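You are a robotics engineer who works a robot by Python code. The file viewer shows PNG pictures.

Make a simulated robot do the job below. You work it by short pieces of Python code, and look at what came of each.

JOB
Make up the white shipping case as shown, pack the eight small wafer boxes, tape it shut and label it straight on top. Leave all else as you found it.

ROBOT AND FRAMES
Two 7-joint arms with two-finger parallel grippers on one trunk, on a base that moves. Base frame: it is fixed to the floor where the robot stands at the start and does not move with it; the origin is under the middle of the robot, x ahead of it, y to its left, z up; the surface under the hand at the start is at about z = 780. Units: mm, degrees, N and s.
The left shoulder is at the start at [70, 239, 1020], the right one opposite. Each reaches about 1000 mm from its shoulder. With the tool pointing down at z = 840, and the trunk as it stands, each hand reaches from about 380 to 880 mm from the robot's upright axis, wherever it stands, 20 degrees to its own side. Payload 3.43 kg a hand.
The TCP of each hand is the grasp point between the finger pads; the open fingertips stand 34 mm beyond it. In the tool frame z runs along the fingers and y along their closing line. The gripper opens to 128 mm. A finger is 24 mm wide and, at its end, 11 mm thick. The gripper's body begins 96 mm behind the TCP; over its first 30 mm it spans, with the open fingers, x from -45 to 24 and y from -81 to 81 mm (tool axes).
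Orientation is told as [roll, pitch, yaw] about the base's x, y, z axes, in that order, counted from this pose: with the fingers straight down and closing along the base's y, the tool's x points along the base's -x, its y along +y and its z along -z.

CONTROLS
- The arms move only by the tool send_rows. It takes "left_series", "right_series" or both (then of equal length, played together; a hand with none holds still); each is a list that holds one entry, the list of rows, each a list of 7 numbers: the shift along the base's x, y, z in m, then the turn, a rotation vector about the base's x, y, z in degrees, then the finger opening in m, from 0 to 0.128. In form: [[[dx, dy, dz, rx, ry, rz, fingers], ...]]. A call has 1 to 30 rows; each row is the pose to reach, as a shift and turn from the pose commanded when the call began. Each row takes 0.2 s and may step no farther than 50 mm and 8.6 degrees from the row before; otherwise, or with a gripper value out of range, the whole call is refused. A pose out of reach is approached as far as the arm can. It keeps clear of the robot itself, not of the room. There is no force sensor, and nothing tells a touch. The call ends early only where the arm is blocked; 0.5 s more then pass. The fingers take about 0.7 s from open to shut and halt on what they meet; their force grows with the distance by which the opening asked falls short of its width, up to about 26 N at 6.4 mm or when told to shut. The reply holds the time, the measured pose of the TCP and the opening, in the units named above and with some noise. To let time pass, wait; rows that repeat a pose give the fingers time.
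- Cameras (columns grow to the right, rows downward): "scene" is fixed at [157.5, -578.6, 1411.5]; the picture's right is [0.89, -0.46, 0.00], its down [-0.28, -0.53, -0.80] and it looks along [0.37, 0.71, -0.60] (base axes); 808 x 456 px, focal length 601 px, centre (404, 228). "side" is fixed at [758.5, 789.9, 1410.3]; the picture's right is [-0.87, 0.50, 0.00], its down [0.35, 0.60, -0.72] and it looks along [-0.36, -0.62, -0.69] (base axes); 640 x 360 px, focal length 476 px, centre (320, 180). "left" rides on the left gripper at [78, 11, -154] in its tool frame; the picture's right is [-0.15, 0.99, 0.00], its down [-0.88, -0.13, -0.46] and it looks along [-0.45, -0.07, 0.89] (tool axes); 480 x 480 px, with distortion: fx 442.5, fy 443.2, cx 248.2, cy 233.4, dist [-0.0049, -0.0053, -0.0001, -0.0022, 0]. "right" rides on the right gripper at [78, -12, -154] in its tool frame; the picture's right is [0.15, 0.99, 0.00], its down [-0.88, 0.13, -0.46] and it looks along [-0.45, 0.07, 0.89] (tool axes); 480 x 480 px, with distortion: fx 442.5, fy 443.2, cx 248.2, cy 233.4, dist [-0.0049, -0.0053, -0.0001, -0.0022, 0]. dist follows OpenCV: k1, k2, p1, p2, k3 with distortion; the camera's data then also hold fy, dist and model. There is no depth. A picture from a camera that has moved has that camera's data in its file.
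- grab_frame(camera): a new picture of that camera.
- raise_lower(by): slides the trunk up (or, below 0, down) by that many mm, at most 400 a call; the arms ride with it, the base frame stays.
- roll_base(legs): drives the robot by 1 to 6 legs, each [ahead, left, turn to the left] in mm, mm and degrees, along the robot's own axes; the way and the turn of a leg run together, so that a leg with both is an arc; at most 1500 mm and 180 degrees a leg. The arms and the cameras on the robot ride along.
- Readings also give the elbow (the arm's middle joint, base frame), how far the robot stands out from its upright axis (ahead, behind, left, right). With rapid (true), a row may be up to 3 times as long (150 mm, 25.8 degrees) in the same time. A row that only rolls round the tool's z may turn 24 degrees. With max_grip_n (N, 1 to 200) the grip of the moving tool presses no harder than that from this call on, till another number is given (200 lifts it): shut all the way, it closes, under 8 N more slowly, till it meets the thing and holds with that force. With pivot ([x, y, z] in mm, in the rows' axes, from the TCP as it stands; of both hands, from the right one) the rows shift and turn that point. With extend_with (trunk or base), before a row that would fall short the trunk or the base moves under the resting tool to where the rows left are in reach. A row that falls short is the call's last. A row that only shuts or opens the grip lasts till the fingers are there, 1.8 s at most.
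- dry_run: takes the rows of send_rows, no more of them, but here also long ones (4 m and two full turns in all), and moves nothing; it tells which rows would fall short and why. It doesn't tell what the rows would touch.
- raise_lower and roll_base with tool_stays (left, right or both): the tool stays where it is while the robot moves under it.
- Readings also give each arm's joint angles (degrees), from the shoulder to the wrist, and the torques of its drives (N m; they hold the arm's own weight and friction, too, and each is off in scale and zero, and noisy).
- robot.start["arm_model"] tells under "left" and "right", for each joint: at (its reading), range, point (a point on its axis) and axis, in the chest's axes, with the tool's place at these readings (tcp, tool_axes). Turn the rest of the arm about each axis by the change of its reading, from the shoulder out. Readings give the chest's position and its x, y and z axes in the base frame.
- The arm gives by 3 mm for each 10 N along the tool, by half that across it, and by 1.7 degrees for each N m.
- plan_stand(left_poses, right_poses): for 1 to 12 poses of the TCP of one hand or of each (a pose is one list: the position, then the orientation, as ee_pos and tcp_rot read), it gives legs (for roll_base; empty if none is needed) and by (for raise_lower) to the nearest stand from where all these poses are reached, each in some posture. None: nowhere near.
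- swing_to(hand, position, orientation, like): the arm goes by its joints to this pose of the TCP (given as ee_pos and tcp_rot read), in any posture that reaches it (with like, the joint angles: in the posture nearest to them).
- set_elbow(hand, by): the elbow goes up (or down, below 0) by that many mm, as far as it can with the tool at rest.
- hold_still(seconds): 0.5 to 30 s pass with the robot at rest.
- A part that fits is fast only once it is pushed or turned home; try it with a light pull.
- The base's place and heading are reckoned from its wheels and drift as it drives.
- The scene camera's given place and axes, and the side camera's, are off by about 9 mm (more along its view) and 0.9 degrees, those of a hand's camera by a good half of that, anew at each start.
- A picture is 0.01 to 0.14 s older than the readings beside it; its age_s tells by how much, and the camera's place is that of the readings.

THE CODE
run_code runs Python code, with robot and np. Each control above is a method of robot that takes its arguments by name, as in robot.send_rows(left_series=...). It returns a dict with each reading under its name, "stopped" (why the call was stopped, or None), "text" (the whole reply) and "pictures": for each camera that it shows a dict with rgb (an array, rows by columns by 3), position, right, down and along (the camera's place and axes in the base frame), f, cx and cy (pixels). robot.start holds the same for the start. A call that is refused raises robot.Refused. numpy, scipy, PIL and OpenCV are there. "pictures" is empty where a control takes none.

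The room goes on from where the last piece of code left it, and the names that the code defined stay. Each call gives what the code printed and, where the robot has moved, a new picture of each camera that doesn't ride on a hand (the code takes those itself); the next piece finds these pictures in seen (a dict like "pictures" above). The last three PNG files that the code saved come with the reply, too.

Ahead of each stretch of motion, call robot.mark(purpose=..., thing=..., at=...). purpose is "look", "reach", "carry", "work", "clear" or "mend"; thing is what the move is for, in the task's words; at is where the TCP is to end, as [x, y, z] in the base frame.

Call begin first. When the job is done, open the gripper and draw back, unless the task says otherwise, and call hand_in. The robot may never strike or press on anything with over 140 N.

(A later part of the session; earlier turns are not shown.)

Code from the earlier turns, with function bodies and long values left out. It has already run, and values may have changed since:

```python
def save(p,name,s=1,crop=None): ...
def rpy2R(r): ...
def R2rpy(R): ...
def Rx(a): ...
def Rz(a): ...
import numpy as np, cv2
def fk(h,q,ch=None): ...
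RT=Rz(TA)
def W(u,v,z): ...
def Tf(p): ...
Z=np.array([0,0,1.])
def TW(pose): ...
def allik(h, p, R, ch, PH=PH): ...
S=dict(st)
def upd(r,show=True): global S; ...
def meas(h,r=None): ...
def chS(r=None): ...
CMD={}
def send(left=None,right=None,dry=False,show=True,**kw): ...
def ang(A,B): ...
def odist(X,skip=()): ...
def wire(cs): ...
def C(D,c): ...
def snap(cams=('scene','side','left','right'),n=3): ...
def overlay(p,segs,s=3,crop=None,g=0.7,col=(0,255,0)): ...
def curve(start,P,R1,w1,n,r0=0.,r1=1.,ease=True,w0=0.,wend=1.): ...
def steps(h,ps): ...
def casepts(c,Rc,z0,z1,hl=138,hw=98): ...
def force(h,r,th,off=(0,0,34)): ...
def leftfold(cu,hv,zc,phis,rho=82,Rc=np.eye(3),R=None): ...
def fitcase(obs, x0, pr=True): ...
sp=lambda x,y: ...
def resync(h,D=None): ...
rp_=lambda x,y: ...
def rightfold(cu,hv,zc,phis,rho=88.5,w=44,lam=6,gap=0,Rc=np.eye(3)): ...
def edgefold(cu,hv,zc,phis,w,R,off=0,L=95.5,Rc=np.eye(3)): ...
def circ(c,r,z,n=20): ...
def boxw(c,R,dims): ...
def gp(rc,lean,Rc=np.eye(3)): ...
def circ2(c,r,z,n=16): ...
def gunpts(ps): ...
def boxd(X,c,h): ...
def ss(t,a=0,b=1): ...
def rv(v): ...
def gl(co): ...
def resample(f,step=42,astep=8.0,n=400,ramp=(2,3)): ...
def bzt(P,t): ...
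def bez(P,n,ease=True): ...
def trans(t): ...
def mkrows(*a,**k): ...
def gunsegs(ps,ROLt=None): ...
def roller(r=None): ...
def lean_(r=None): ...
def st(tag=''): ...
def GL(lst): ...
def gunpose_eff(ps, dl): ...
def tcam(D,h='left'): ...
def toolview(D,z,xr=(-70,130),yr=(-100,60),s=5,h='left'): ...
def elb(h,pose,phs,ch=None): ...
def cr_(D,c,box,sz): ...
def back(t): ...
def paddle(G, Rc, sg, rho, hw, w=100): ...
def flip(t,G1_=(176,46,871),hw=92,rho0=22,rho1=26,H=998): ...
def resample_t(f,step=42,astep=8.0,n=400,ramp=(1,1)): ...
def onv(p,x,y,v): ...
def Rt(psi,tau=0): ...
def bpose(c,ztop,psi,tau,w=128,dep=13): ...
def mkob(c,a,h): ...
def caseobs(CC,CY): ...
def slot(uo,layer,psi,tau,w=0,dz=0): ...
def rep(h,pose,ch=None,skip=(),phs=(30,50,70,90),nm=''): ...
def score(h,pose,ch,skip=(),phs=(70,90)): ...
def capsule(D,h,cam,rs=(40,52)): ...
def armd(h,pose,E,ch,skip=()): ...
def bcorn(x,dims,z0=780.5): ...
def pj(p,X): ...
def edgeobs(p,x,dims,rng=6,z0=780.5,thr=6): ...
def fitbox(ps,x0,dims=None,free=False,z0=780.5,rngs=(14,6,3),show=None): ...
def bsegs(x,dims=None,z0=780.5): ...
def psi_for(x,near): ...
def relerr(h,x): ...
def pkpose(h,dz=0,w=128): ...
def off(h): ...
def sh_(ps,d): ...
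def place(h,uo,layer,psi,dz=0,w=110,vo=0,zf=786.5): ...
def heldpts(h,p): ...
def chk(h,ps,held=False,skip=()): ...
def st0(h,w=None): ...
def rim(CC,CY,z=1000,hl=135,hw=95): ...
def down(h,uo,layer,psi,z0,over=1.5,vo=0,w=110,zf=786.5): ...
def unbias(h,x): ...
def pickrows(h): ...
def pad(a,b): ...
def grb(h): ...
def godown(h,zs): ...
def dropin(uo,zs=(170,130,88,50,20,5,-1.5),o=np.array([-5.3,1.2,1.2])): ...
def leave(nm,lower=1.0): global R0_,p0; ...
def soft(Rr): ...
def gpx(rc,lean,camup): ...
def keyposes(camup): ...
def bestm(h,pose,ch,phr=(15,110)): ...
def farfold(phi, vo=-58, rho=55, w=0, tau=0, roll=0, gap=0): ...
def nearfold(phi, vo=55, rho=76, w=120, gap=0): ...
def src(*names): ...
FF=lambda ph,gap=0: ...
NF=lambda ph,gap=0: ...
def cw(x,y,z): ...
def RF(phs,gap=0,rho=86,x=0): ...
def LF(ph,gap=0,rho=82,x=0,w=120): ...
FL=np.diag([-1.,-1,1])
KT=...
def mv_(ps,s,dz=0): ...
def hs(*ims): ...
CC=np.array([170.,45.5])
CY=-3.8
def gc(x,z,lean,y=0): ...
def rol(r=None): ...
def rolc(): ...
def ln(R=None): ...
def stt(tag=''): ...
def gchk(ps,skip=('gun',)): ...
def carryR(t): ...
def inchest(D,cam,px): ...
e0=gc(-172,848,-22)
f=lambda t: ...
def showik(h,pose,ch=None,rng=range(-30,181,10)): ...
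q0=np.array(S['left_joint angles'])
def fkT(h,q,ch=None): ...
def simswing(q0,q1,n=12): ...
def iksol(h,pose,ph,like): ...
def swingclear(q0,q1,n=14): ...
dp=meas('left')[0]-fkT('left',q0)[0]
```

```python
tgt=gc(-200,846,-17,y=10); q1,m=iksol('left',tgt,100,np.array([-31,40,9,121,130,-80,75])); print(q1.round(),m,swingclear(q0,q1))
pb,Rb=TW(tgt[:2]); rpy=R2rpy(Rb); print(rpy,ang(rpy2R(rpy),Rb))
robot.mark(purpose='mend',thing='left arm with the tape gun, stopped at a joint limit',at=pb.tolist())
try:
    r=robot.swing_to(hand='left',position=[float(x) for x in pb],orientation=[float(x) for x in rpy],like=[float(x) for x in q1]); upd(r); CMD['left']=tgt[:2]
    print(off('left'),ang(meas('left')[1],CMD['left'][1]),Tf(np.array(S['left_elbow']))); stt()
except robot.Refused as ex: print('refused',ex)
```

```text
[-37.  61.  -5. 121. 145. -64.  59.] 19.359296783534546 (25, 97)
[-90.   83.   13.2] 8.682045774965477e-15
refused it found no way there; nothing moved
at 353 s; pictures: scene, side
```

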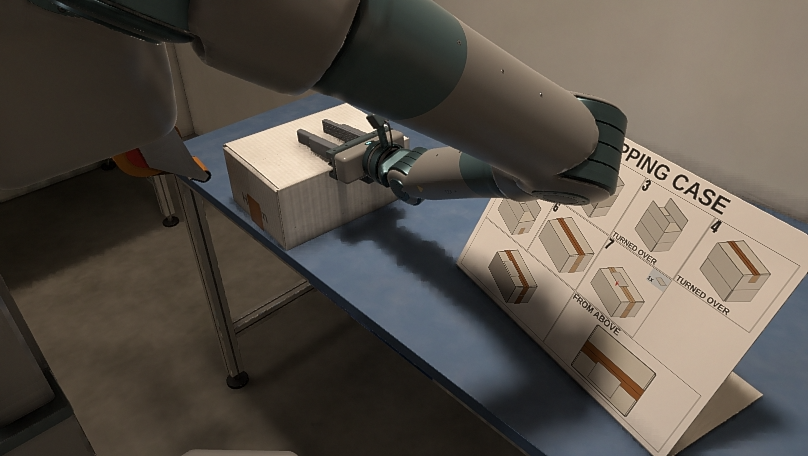

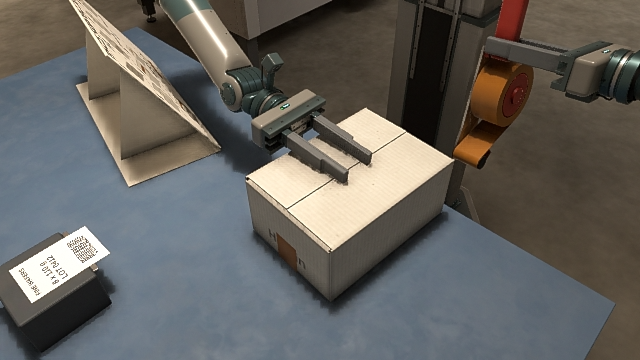

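```python
cands=[(gc(-215,860,-12,y=50),100),(gc(-205,880,-14,y=100),100),(meas('left')+(0,),100),(gc(-200,910,-12,y=150),90),(gc(-190,950,-10,y=170),80)]
for tgt,ph in cands:
    q1,m=iksol('left',tgt,ph,np.array([-31,40,9,121,130,-80,75])); cl=swingclear(q0,q1); print(np.round(tgt[0]),q1.round(),round(m),cl)
    if cl[0]<25 or cl[1]<60 or m<5: continue
    pb,Rb=TW(tgt[:2]); rpy=R2rpy(Rb)
    try:
        robot.mark(purpose='mend',thing='left arm with the tape gun, stopped at a joint limit',at=pb.tolist())
        r=robot.swing_to(hand='left',position=[float(x) for x in pb],orientation=[float(x) for x in rpy],like=[float(x) for x in q1]); upd(r); CMD['left']=tgt[:2]
        print(off('left'),ang(meas('left')[1],CMD['left'][1]),Tf(np.array(S['left_elbow']))); stt(); break
    except robot.Refused as ex: print('refused',ex)
```

```text
[ -79.  124. 1043.] [-43.  62.   5. 119. 147. -70.  65.] 17 (25, 119)
refused it found no way there; nothing moved
[ -72.  174. 1062.] [-48.  63.  14. 115. 151. -78.  63.] 13 (8, 136)
[ -84.  145. 1049.] [-51.  63.  17. 122. 142. -70.  60.] 15 (7, 109)
[ -57.  223. 1093.] [-46.  59.  25. 111. 151. -88.  73.] 13 (0, 136)
[ -39.  242. 1135.] [-41.  57.  31. 110. 152. -92.  86.] 12 (1, 136)
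at 353 s; pictures: scene, side
```

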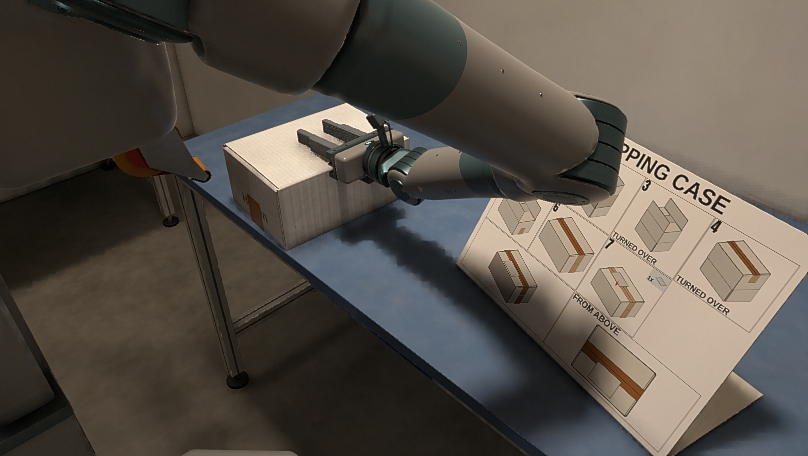

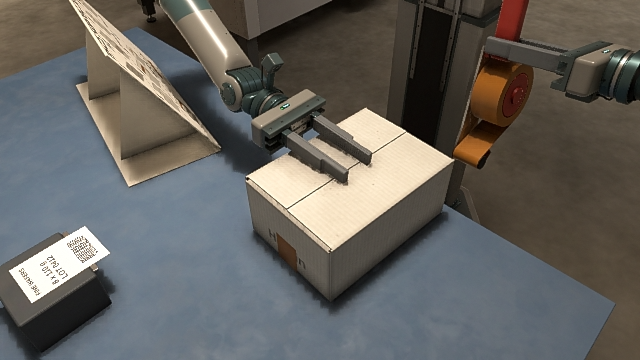

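```python
pm,Rm=meas('left')
def corridor(ps,rng=range(60,151,10)):
    for p in ps:
        Q,M,E=allik('left',*TW(p[:2]),chS()); o=[]
        for ph in rng:
            i=int((ph+180)//5); b=np.argmax(np.where(Q[:,i,5]<0,M[:,i],-99)); q=Q[b,i]
            o.append('%d:(%d,%d,%d,%d)m%d'%(ph,q[0],q[1],q[2],q[4],M[b,i]))
        print(np.round(p[0]).astype(int),' '.join(o))
for yw,dpos in((-20,(0,-40,-10)),(-25,(0,-60,-15))):
    ps=[(pm+np.array(dpos)*s,Rz(yw*s)@Rm,0) for s in np.linspace(0,1,6)]
    corridor(ps,range(90,151,10)); gchk(ps); send(left=ps[1:],dry=True); print()
```

```text
[ -84  145 1049] 90:(-46,55,18,136)m19 100:(-51,62,16,142)m14 110:(-56,70,14,148)m9 120:(-63,77,15,156)m2 130:(97,95,-151,164)m-4 140:(-23,93,-37,174)m-10 150:(-51,100,-16,-175)m-11
[ -84  137 1047] 90:(-42,57,14,136)m22 100:(-46,65,11,141)m19 110:(-50,72,8,148)m15 120:(-54,80,5,155)m8 130:(-64,88,9,164)m0 140:(-55,95,-5,173)m-9 150:(-60,103,-6,-176)m-12
[ -84  129 1045] 90:(-38,59,9,136)m22 100:(-40,67,4,141)m22 110:(-41,74,0,147)m16 120:(-37,82,-11,155)m8 130:(53,88,-108,163)m0 140:(-69,98,8,172)m-8 150:(-67,106,0,-177)m-13
[ -84  121 1043] 90:(-33,61,3,136)m22 100:(-33,69,-2,141)m22 110:(-29,76,-12,147)m16 120:(-10,83,-38,154)m9 130:(74,84,-129,162)m1 140:(-76,101,15,171)m-10 150:(-71,109,4,-178)m-14
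[ -84  113 1041] 90:(-27,63,-3,135)m22 100:(-24,70,-11,140)m22 110:(-15,77,-27,146)m17 120:(20,83,-69,154)m9 130:(79,81,-134,162)m1 140:(99,74,-160,171)m-13 150:(-74,112,7,-179)m-15
[ -84  105 1039] 90:(-20,64,-10,135)m23 100:(-14,71,-22,140)m23 110:(1,78,-44,146)m17 120:(41,81,-90,153)m10 130:(81,77,-136,161)m2 140:(96,71,-157,170)m-10 150:(-77,115,10,-179)m-15
cas44/cas157/r162/z861 cas41/cas146/r159/z859 cas38/cas137/r157/z857 cas36/cas129/r156/z855 cas34/cas123/r152/z853 cas33/cas119/r147/z851
every row is in reach

[ -84  145 1049] 90:(-46,55,18,136)m19 100:(-51,62,16,142)m14 110:(-56,70,14,148)m9 120:(-63,77,15,156)m2 130:(97,95,-151,164)m-4 140:(-23,93,-37,174)m-10 150:(-51,100,-16,-175)m-11
[ -84  133 1046] 90:(-41,58,12,136)m21 100:(-44,65,9,141)m21 110:(-47,73,5,148)m15 120:(-49,81,1,155)m8 130:(-38,88,-16,163)m0 140:(-61,96,0,173)m-9 150:(-63,104,-4,-176)m-12
[ -84  121 1043] 90:(-35,60,5,135)m22 100:(-36,68,0,141)m22 110:(-34,75,-7,147)m16 120:(-21,83,-26,154)m9 130:(67,86,-122,163)m0 140:(-75,100,14,172)m-9 150:(-70,108,3,-177)m-13
[ -84  109 1040] 90:(-28,62,-2,135)m22 100:(-25,70,-11,140)m22 110:(-16,77,-26,146)m17 120:(17,83,-66,154)m9 130:(77,81,-132,162)m1 140:(98,75,-159,171)m-12 150:(-75,112,8,-178)m-14
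[ -84   97 1037] 90:(-19,64,-12,135)m22 100:(-12,71,-25,140)m22 110:(4,77,-48,146)m17 120:(43,80,-93,153)m10 130:(79,77,-135,161)m2 140:(95,70,-156,171)m-9 150:(-78,116,11,-179)m-15
[ -84   85 1034] 90:(-9,65,-23,134)m23 100:(1,71,-40,139)m23 110:(24,76,-69,146)m17 120:(57,76,-107,153)m10 130:(81,72,-137,161)m2 140:(93,65,-154,170)m-7 150:(-81,121,13,-179)m-15
cas44/cas157/r162/z861 cas40/cas143/r158/z858 cas37/cas131/r156/z855 cas34/cas122/r151/z852 cas32/cas117/r145/z849 cas31/cas111/r142/z846
left hand would fall short: row 1 (row 1: joint 3, 5 at its end (1 is at the shoulder); short by 8.0 mm and 2.0 degrees; another posture of the arm reaches the last pose; with extend_with the robot looks for a place from which the rows are in reach)
at 353 s; pictures: scene, side
```

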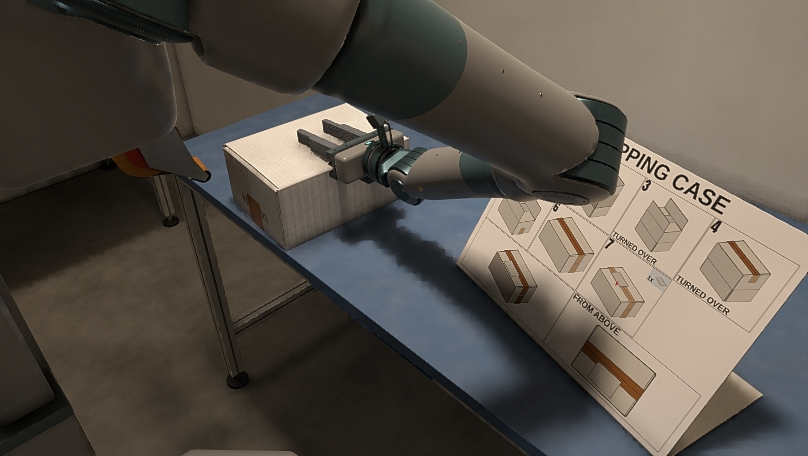

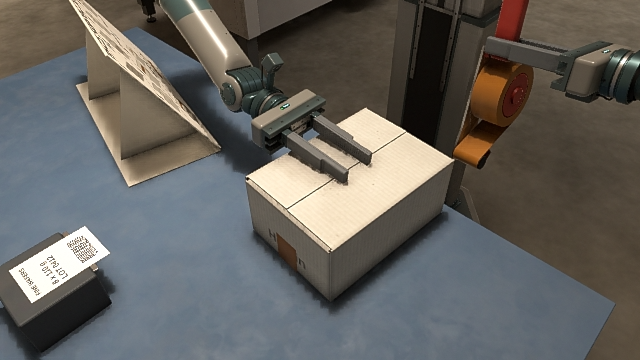

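```python
for yw,pt,dpos in((-14,8,(0,-25,-36)),(-18,10,(0,-25,-42))):
    ps=[(pm+np.array(dpos)*s,Rz(yw*s)@Rx(pt*min(1,1.4*s))@Rm,0) for s in (0.1,0.25,0.45,0.7,0.9,1.0)]
    corridor(ps,range(100,151,10)); gchk(ps); send(left=ps,dry=True); print()
corridor(ps[-1:],range(40,151,10))
```

```text
[ -84  142 1045] 100:(-49,63,15,141)m16 110:(-54,71,13,147)m11 120:(-61,78,13,155)m4 130:(97,93,-152,163)m-5 140:(-36,94,-25,173)m-9 150:(-54,101,-13,-176)m-12
[ -84  138 1040] 100:(-47,65,12,139)m18 110:(-51,72,10,145)m14 120:(-57,80,9,153)m8 130:(100,92,-154,162)m-7 140:(-49,95,-11,171)m-7 150:(-57,103,-9,-177)m-13
[ -84  133 1033] 100:(-44,66,9,136)m21 110:(-47,74,5,143)m18 120:(-49,82,1,150)m13 130:(15,89,-69,159)m4 140:(-59,97,-1,169)m-5 150:(-61,105,-5,-179)m-15
[ -84  127 1024] 100:(-39,68,3,133)m20 110:(-39,76,-2,140)m20 120:(-31,84,-16,147)m16 130:(88,86,-142,156)m4 140:(-66,100,6,167)m-3 150:(-65,108,-1,178)m-14
[ -84  122 1016] 100:(-32,69,-3,133)m21 110:(-29,77,-13,139)m21 120:(-6,84,-42,146)m17 130:(81,84,-135,155)m8 140:(-74,102,13,166)m-8 150:(-70,110,3,177)m-13
[ -84  120 1013] 100:(-29,70,-6,132)m21 110:(-23,77,-19,138)m21 120:(5,83,-54,146)m17 130:(79,83,-134,155)m8 140:(-77,103,16,165)m-11 150:(-72,111,5,177)m-13
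cas43/cas152/r162/z858 cas43/cas146/r163/z852 cas41/cas138/r165/z844 cas37/cas128/r166/z836 cas32/cas117/r166/z828 cas31/cas112/r165/z825
every row is in reach

[ -84  142 1045] 100:(-49,63,14,140)m16 110:(-54,71,13,147)m11 120:(-61,78,13,154)m4 130:(97,93,-151,163)m-4 140:(-38,94,-22,173)m-9 150:(-54,102,-13,-176)m-12
[ -84  138 1038] 100:(-46,65,11,138)m19 110:(-50,73,9,145)m15 120:(-56,80,8,152)m9 130:(98,91,-152,161)m-5 140:(-51,96,-9,171)m-7 150:(-58,103,-8,-178)m-14
[ -84  133 1030] 100:(-42,67,7,135)m21 110:(-44,75,3,142)m21 120:(-44,83,-3,149)m14 130:(92,88,-146,158)m0 140:(-61,98,1,168)m-4 150:(-62,106,-4,179)m-15
[ -84  127 1019] 100:(-35,70,0,132)m20 110:(-33,77,-8,138)m20 120:(-13,85,-33,145)m18 130:(94,85,-148,154)m-1 140:(-68,102,8,164)m-2 150:(-66,110,0,176)m-12
[ -84  122 1011] 100:(-27,71,-9,131)m21 110:(-18,78,-23,137)m21 120:(19,84,-67,144)m19 130:(86,82,-140,153)m6 140:(-75,104,15,163)m-9 150:(-71,112,4,175)m-11
[ -84  120 1007] 100:(-22,71,-13,130)m22 110:(-11,78,-31,136)m22 120:(30,83,-78,144)m19 130:(84,80,-138,152)m8 140:(-78,106,18,163)m-12 150:(-73,113,7,174)m-10
cas43/cas152/r163/z857 cas42/cas145/r164/z850 cas40/cas135/r166/z842 cas34/cas124/r168/z832 cas29/cas113/r166/z823 cas27/cas107/r165/z819
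every row is in reach

[ -84  120 1007] 40:(-17,26,22,113)m-4 50:(-20,33,17,114)m3 60:(-23,41,12,116)m12 70:(-25,48,7,118)m20 80:(-26,56,2,122)m22 90:(-25,63,-4,126)m22 100:(-22,71,-13,130)m22 110:(-11,78,-31,136)m22 120:(30,83,-78,144)m19 130:(84,80,-138,152)m8 140:(-78,106,18,163)m-12 150:(-73,113,7,174)m-10
at 353 s; pictures: scene, side
```

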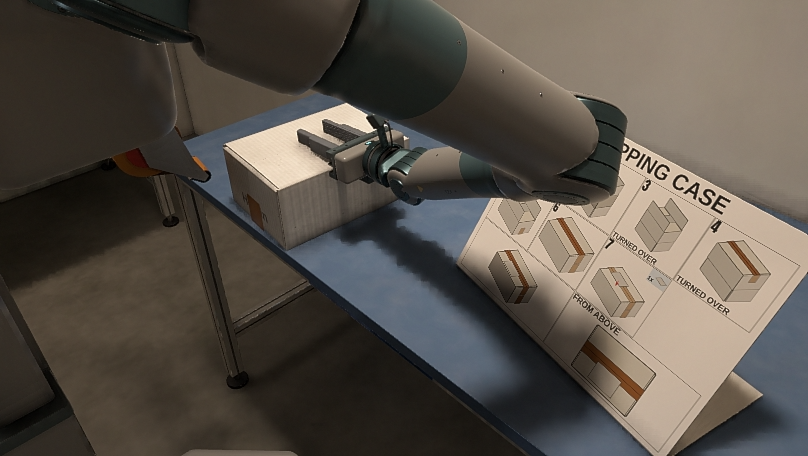

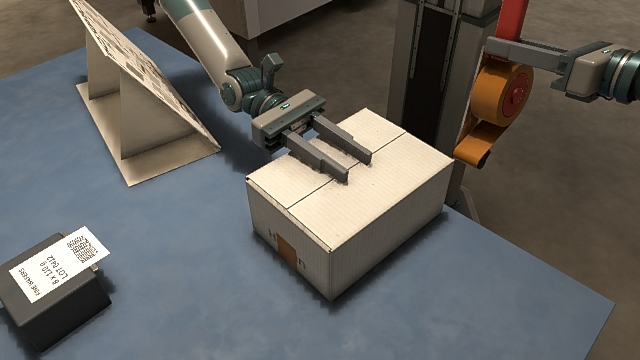

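```python
robot.mark(purpose='mend',thing='left arm with the tape gun, stopped at a joint limit',at=W(*ps[-1][0]).tolist())
send(left=ps)
print(Tf(np.array(S['left_elbow']))); stt()
```

```text
t 354.9 stopped: None | base [46.7, 12.0, 17.3] chest z 1359.3
  left T [ -83.7  119.3 1007. ] z [-0.36, -0.88, -0.31] x [-0.28, -0.21, 0.94] w 22.2 q [  80   82 -134  122  151  -53   40]
  right T [171.6  28.2 921.2] z [0.0, 1.0, -0.08] x [-0.0, 0.08, 1.0] w 44.8 q [  57   18 -110   86 -139  -25   13]
[-154.5  507.4 1322.6]
 roller [-182.9   77.3  836.1] cmd [-183.1   77.6  836. ] lean -25.4 tq [7.82, 4.3, 5.0, 3.68, 1.33, -0.94, 0.01] F [0.3 1.8 4.6] FR [ 0.9  0.9 -5.4] w 22.2
at 355 s; pictures: scene, side
```

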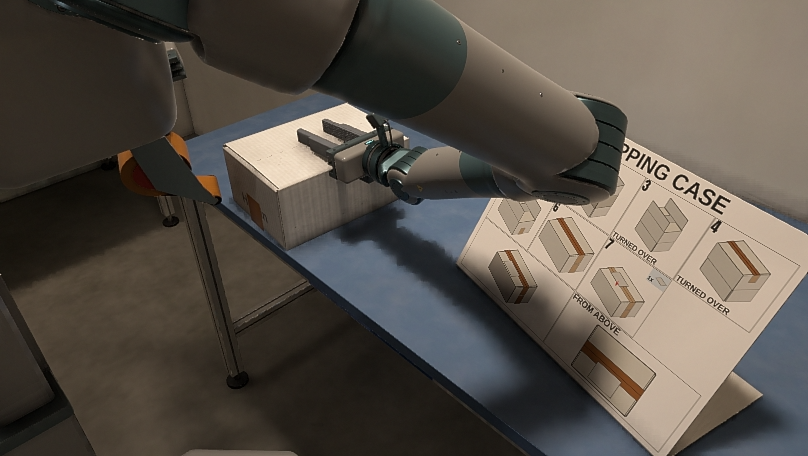

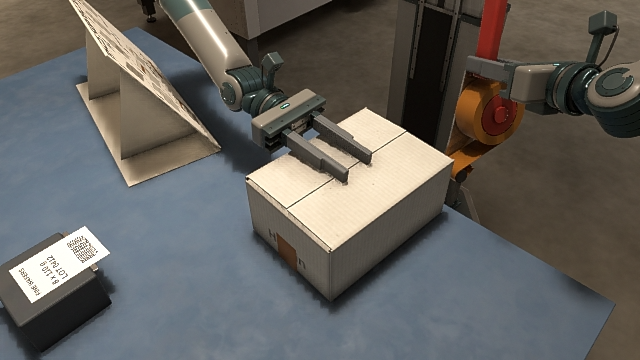

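```python
Es=elb('left',meas('left'),(55,60,65,70)); print(Es)
by=float(Es[2][2]-S['left_elbow'][2]); print(by)
r=robot.set_elbow(hand='left',by=by); upd(r); print(r['text'][-200:])
print(Tf(np.array(S['left_elbow'])),off('left'),off('right')); stt()
```

```text
[array([-333.2,  353.1, 1036.4]), array([-332.9,  373.4, 1054. ]), array([-330.5,  392.8, 1072.6]), array([-326.3,  411. , 1091.8])]
-250.02782658969204
t 359.3 stopped: None | base [46.7, 12.0, 17.3] chest z 1359.1
  left T [ -83.8  119.3 1006.9] z [-0.36, -0.88, -0.31] x [-0.28, -0.21, 0.93] w 22.2 q [-26  65  -6 122 127 -76  69]
  right T [171.6  28.2 921.2] z [0.0, 1.0, -0.08] x [-0.0, 0.08, 1.0] w 44.2 q [  57   18 -110   86 -139  -25   13]
x, y, heading: [46.7, 12.0, 17.3]
stands out: [542.0, 299.0, 716.0, 418.0]
chest position: [50.0, 15.7, 1359.1]
chest axes: [[0.9552, 0.296, -0.0022], [-0.296, 0.9552, -0.0015], [0.0017, 0.0021, 1.0]]
[-288.9  479.1 1184.4] [-0.  -0.3  0. ] [-0.6  0.6  1.5]
 roller [-182.9   77.4  836.1] cmd [-183.1   77.6  836. ] lean -25.4 tq [3.86, 17.31, 6.47, 4.63, 1.98, -0.13, 0.07] F [0.9 3.6 4.8] FR [ 0.8  1.4 -5.2] w 22.2
at 359 s; pictures: scene, side
```

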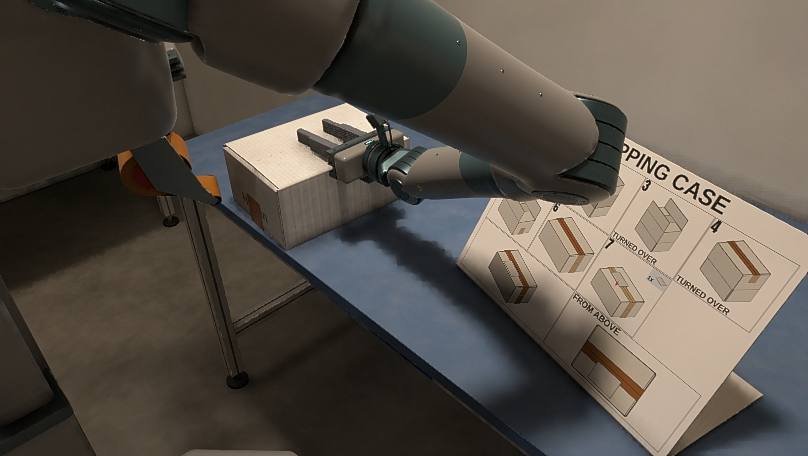

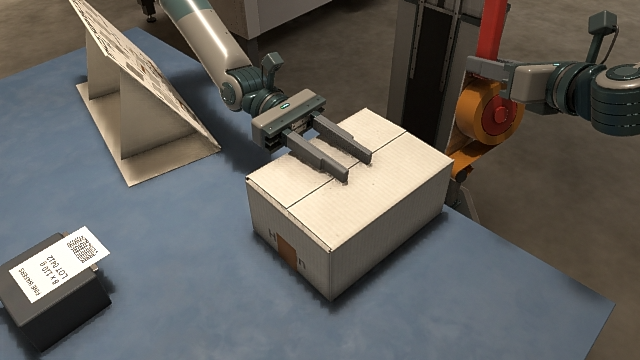

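```python
print(r['stopped']); print([l for l in r['text'].split('\n') if 'elbow' in l or 'allow' in l])
e0=gc(-166,848,-22); s0=st0('left')
AP=curve(s0,[(s0[0]+e0[0])/2+[-8,0,0],e0[0]],e0[1],0,6)
TP=[gc(*v) for v in((-152,848,-22),(-148,880,-22),(-148,900,-15),(-145,912,-8),(-140,918,0),(-132,918,7),(-100,915,9),(-60,915,13),(-20,915,16),(20,915,19),(60,915,22),(100,915,26))]
gchk(AP); send(left=AP+TP,dry=True);
```

```text
None
['left_elbow: [-122.0, 621.0, 1184.4]', 'right_elbow: [542.3, -186.8, 1119.7]']
cas28/cas105/r162/z821 cas28/cas103/r156/z824 cas26/cas100/r149/z828 cas23/cas97/r142/z833 cas19/cas93/r135/z837 cas17/cas91/r129/z839
every row is in reach
at 359 s; pictures: scene, side
```

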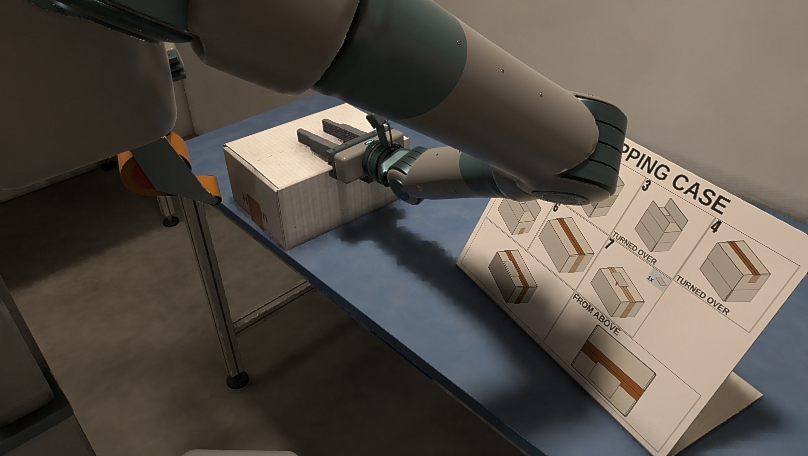

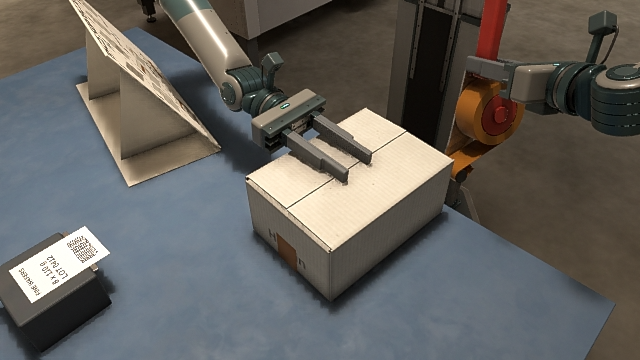

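```python
r0=st0('right'); RR=[(r0[0]-Z*5.5*min(1,(i+1)/3),r0[1],44) for i in range(len(AP))]
robot.mark(purpose='carry',thing='tape gun to the near wall of the case',at=W(*e0[0]).tolist())
send(left=AP,right=RR); stt()
print(Tf(np.array(S['left_elbow'])),elb('left',meas('left'),(50,55,60,70,80,90)))
```

```text
!! off right [ 0.5 -0.3  4.4] 0.5
t 361.5 stopped: None | base [46.7, 12.0, 17.3] chest z 1358.2
  left T [ -65.2   71.8 1022.7] z [-0.06, -1.0, -0.0] x [-0.21, 0.01, 0.98] w 22.2 q [-33  53  -1 121 137 -68  64]
  right T [172.7  27.3 918.6] z [-0.0, 1.0, -0.07] x [-0.0, 0.07, 1.0] w 44.5 q [  57   17 -111   85 -139  -26   13]
 roller [-166.1   -0.3  848.9] cmd [-166.    0.  848.] lean -22.2 tq [0.41, 13.86, 5.01, 6.71, 2.05, -0.12, 0.02] F [-0.1  0.8  3.9] FR [  1.3   3.5 -12.4] w 22.2
[-354.6  428.6 1120.8] [array([-387.4,  281.5, 1006.2]), array([-388.8,  304.2, 1020.3]), array([-388.1,  326.4, 1035.3]), array([-380.4,  368.5, 1067.2]), array([-364.4,  406.7, 1101.1]), array([-340.8,  439.7, 1136. ])]
at 362 s; pictures: scene, side
```

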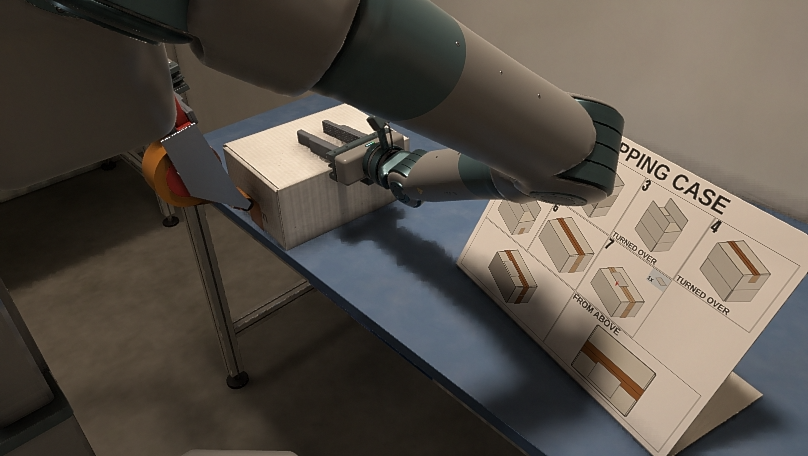

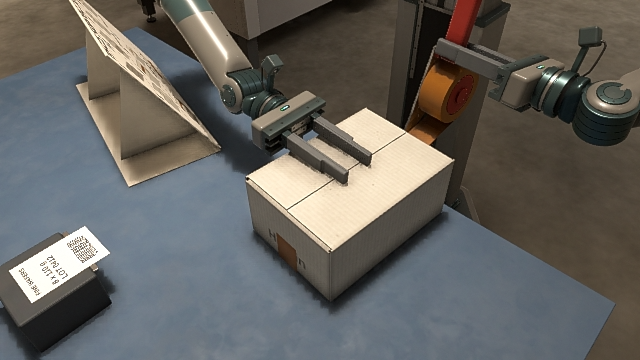

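```python
robot.mark(purpose='mend',thing='left elbow, too high for the taping stroke',at=W(*e0[0]).tolist())
r=robot.set_elbow(hand='left',by=-100.); upd(r); stt(); print(Tf(np.array(S['left_elbow'])))
P87=snap()
gs=gunsegs((meas('left')[0],meas('left')[1]@FL)); segs=wire(casepts(CC,Rz(CY),781,904.5))+[(cw(-138,y,904.5),cw(138,y,904.5)) for y in(-24,0,24)]+[(cw(-138,y,781),cw(-138,y,904.5)) for y in(-24,24)]
save(hs(overlay(C(P87,'scene'),gs+segs,6,crop=(160,110,310,260)),overlay(C(P87,'side'),gs+segs,6,crop=(350,40,500,190))),'a.png')
save(hs(overlay(C(P87,'left'),segs,1.9),overlay(C(P87,'right'),segs+gs,1.9)),'b.png')
```

```text
t 363.0 stopped: None | base [46.7, 12.0, 17.3] chest z 1358.4
  left T [ -65.1   71.4 1022.9] z [-0.06, -1.0, -0.0] x [-0.21, 0.01, 0.98] w 22.2 q [-30  31  15 122 124 -89  82]
  right T [172.7  27.5 918.6] z [0.0, 1.0, -0.07] x [-0.0, 0.07, 1.0] w 44.5 q [  57   17 -111   85 -139  -26   13]
 roller [-165.7   -0.8  849.2] cmd [-166.    0.  848.] lean -22.3 tq [-0.97, 11.2, 4.59, 6.29, 2.26, 0.39, 0.05] F [-0.2  3.7  3.7] FR [  1.6   2.4 -11.9] w 22.2
[-392.9  318.  1025.9]
at 363 s; pictures: scene, side, a.png, b.png
```

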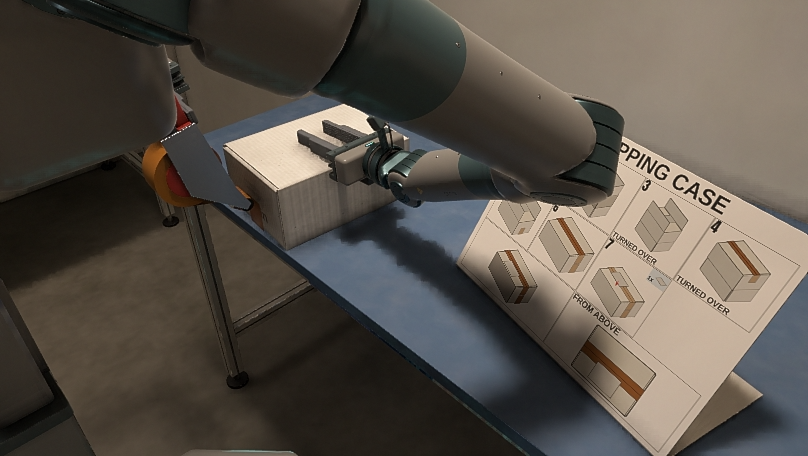

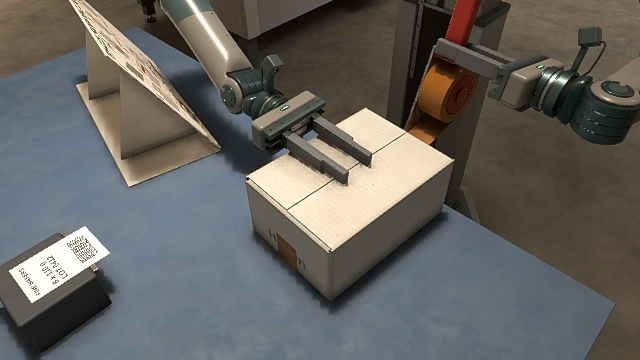

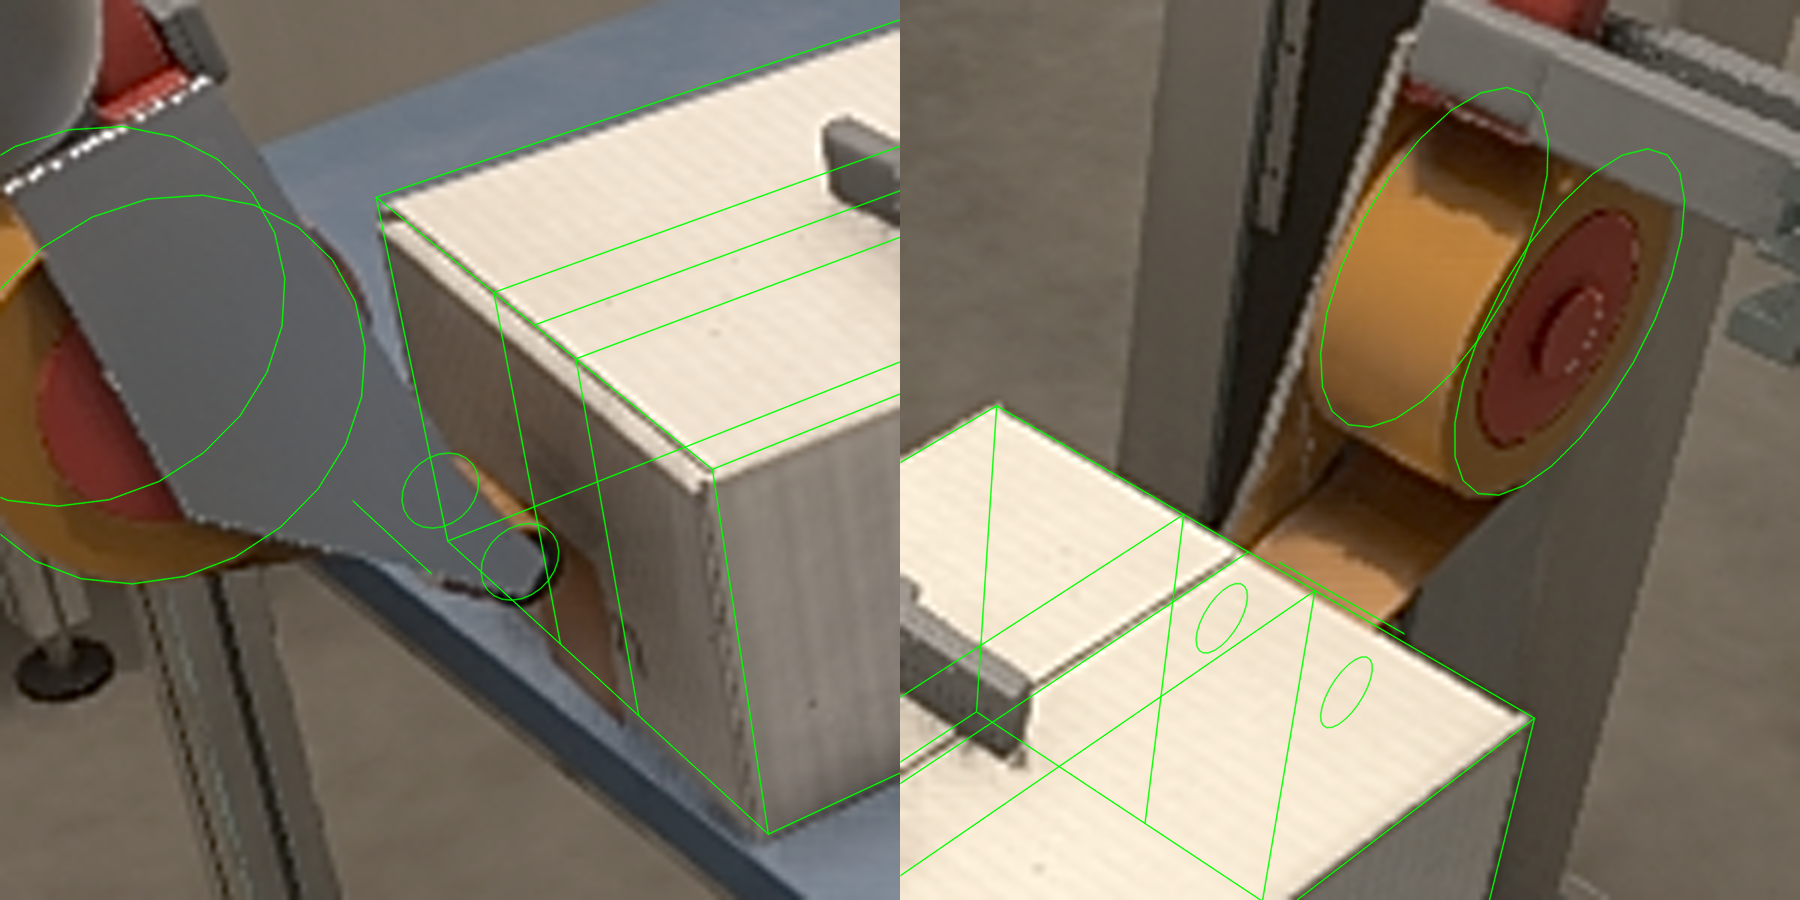

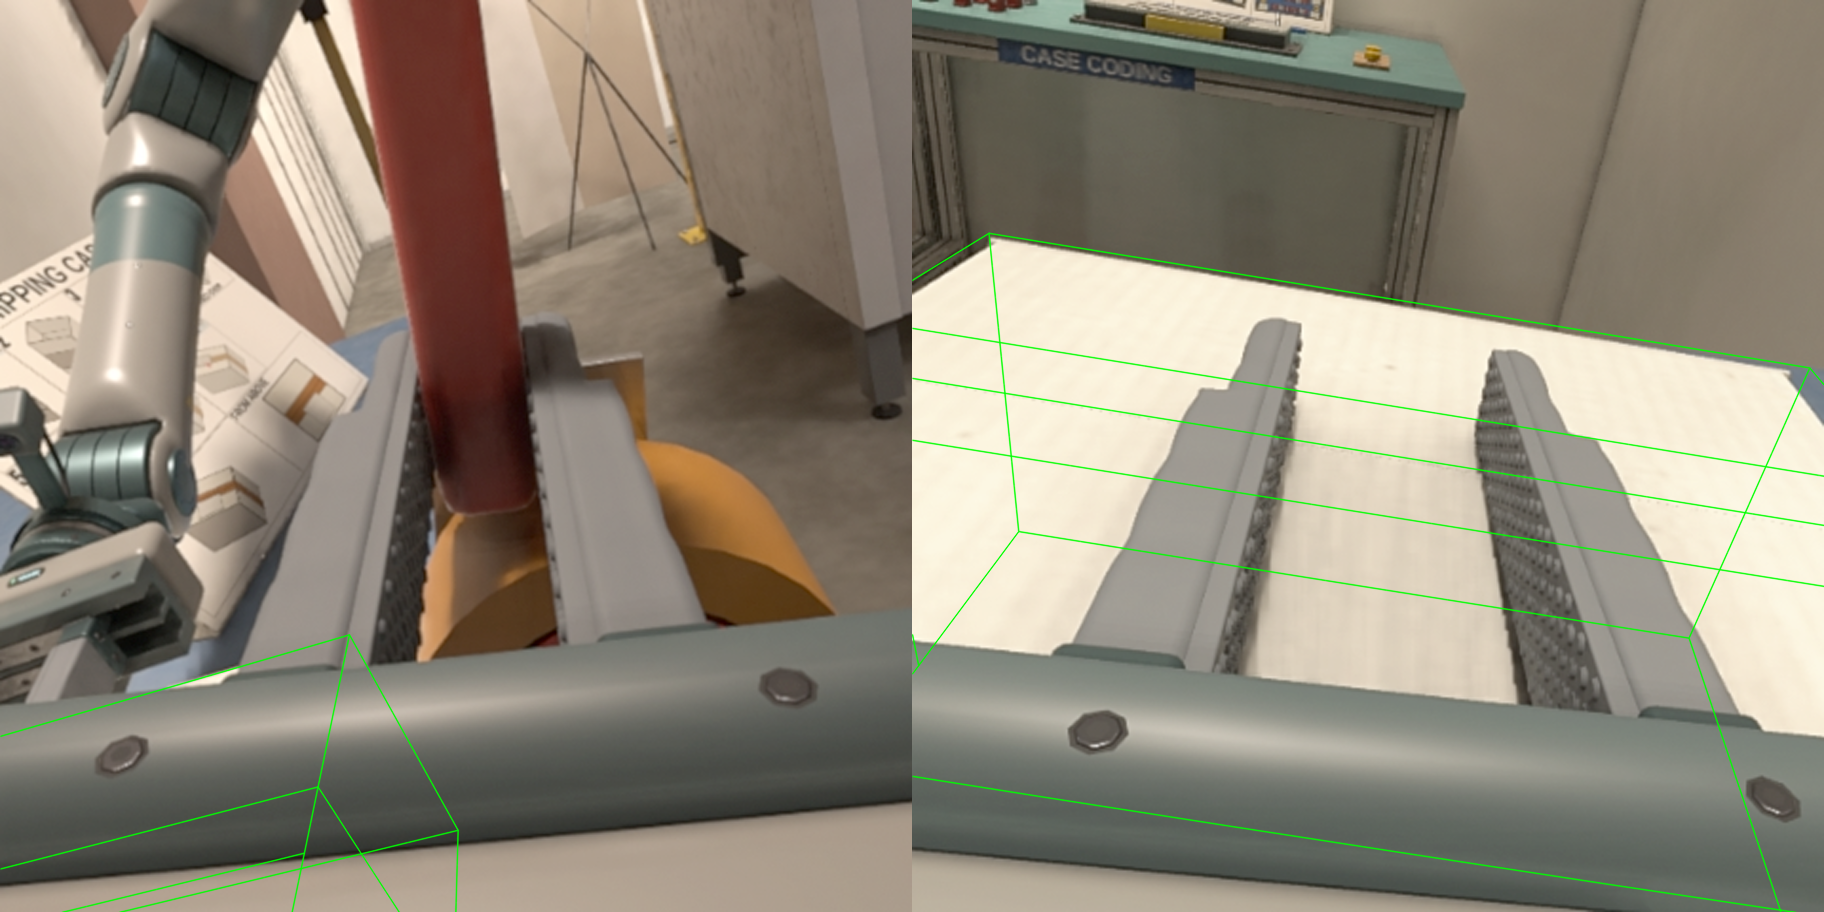

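```python
def GC(lst): return [gc(*v) for v in lst]
robot.mark(purpose='work',thing='tape on the near wall of the case',at=W(*gc(-146.5,846.5,-22)[0]).tolist())
send(left=GC([(-160,847,-22),(-153,846.5,-22),(-149,846.5,-22),(-146.5,846.5,-22)])); stt()
```

```text
t 364.1 stopped: None | base [46.7, 12.0, 17.3] chest z 1358.3
  left T [ -47.8   70.1 1020.7] z [-0.07, -1.0, -0.0] x [-0.19, 0.01, 0.98] w 22.2 q [-27  32  13 120 124 -89  84]
  right T [172.6  27.4 918.6] z [0.0, 1.0, -0.07] x [-0.0, 0.07, 1.0] w 44.3 q [  57   17 -111   85 -139  -26   13]
 roller [-153.3   -1.4  845.1] cmd [-146.5    0.   846.5] lean -20.7 tq [2.69, 12.0, 5.22, 6.27, 2.04, 1.72, -0.71] F [4.6 1.4 3.4] FR [  1.1   3.1 -11.6] w 22.2
at 364 s; pictures: scene, side
```

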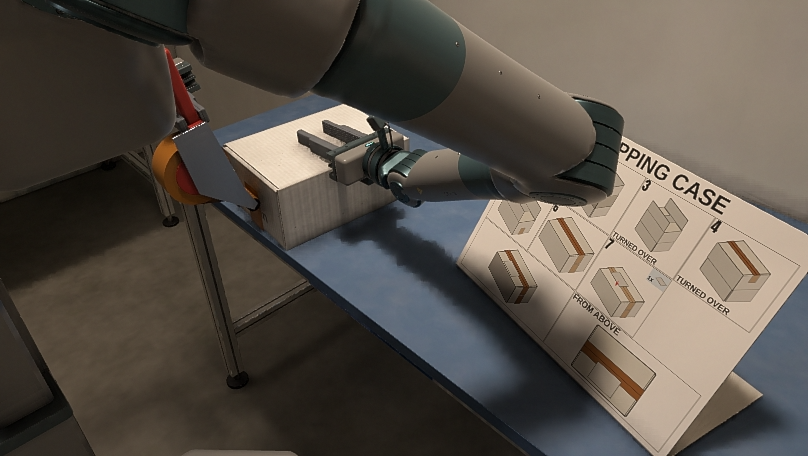

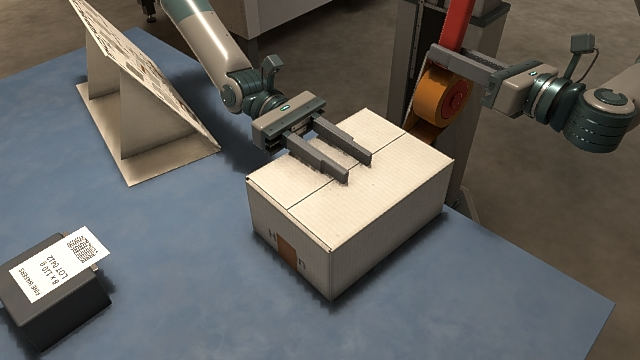

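```python
rows=GC([(-147,852,-22),(-147.3,863,-21),(-147.5,876,-19),(-147.8,888,-15),(-148.5,898,-10),(-149,906,-5),(-147.5,912,0),(-144.5,916,4),(-140.5,917.8,7),(-135,917.6,8),(-128,916.2,9),(-120,915,9.5),(-113,914.7,10)])
print(steps('left',rows)); gchk(rows)
robot.mark(purpose='work',thing='tape over the near edge and along the top seam',at=W(*rows[-1][0]).tolist())
send(left=rows); stt()
P88=snap()
gs=gunsegs((meas('left')[0],meas('left')[1]@FL))
save(hs(overlay(C(P88,'scene'),[],6,crop=(170,90,320,240)),overlay(C(P88,'side'),[],6,crop=(320,50,470,200))),'a.png')
save(hs(overlay(C(P88,'left'),segs,1.9),overlay(C(P88,'right'),gs,1.9)),'b.png')
```

```text
(np.float64(20.4), np.float64(5.0))
cas0/cas91/r108/z843 cas0/cas101/r104/z854 cas0/cas113/r101/z867 cas0/cas124/r99/z879 cas0/cas133/r99/z890 cas1/cas136/r99/z897 cas2/cas136/r97/z903 cas4/cas135/r93/z907 cas5/cas132/r89/z909 cas4/cas131/r84/z909 cas3/cas128/r77/z908 cas2/cas126/r69/z906 cas2/cas125/r62/z906
t 367.2 stopped: None | base [46.7, 12.0, 17.3] chest z 1357.1
  left T [  90.9   60.1 1100.3] z [-0.07, -1.0, -0.0] x [0.34, -0.03, 0.94] w 22.2 q [ -3  42  -1 115 130 -77 125]
  right T [171.9  29.4 918.8] z [0.0, 1.0, -0.07] x [-0.0, 0.07, 1.0] w 44.3 q [  56   17 -111   85 -139  -26   13]
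 roller [-113.3   -2.   915.8] cmd [-113.     0.   914.7] lean 10.1 tq [8.63, 15.42, 5.58, 4.33, 1.05, 0.7, -0.07] F [ 0.7  2.4 -0.6] FR [  1.6   0.8 -10.8] w 22.2
at 367 s; pictures: scene, side, a.png, b.png
```

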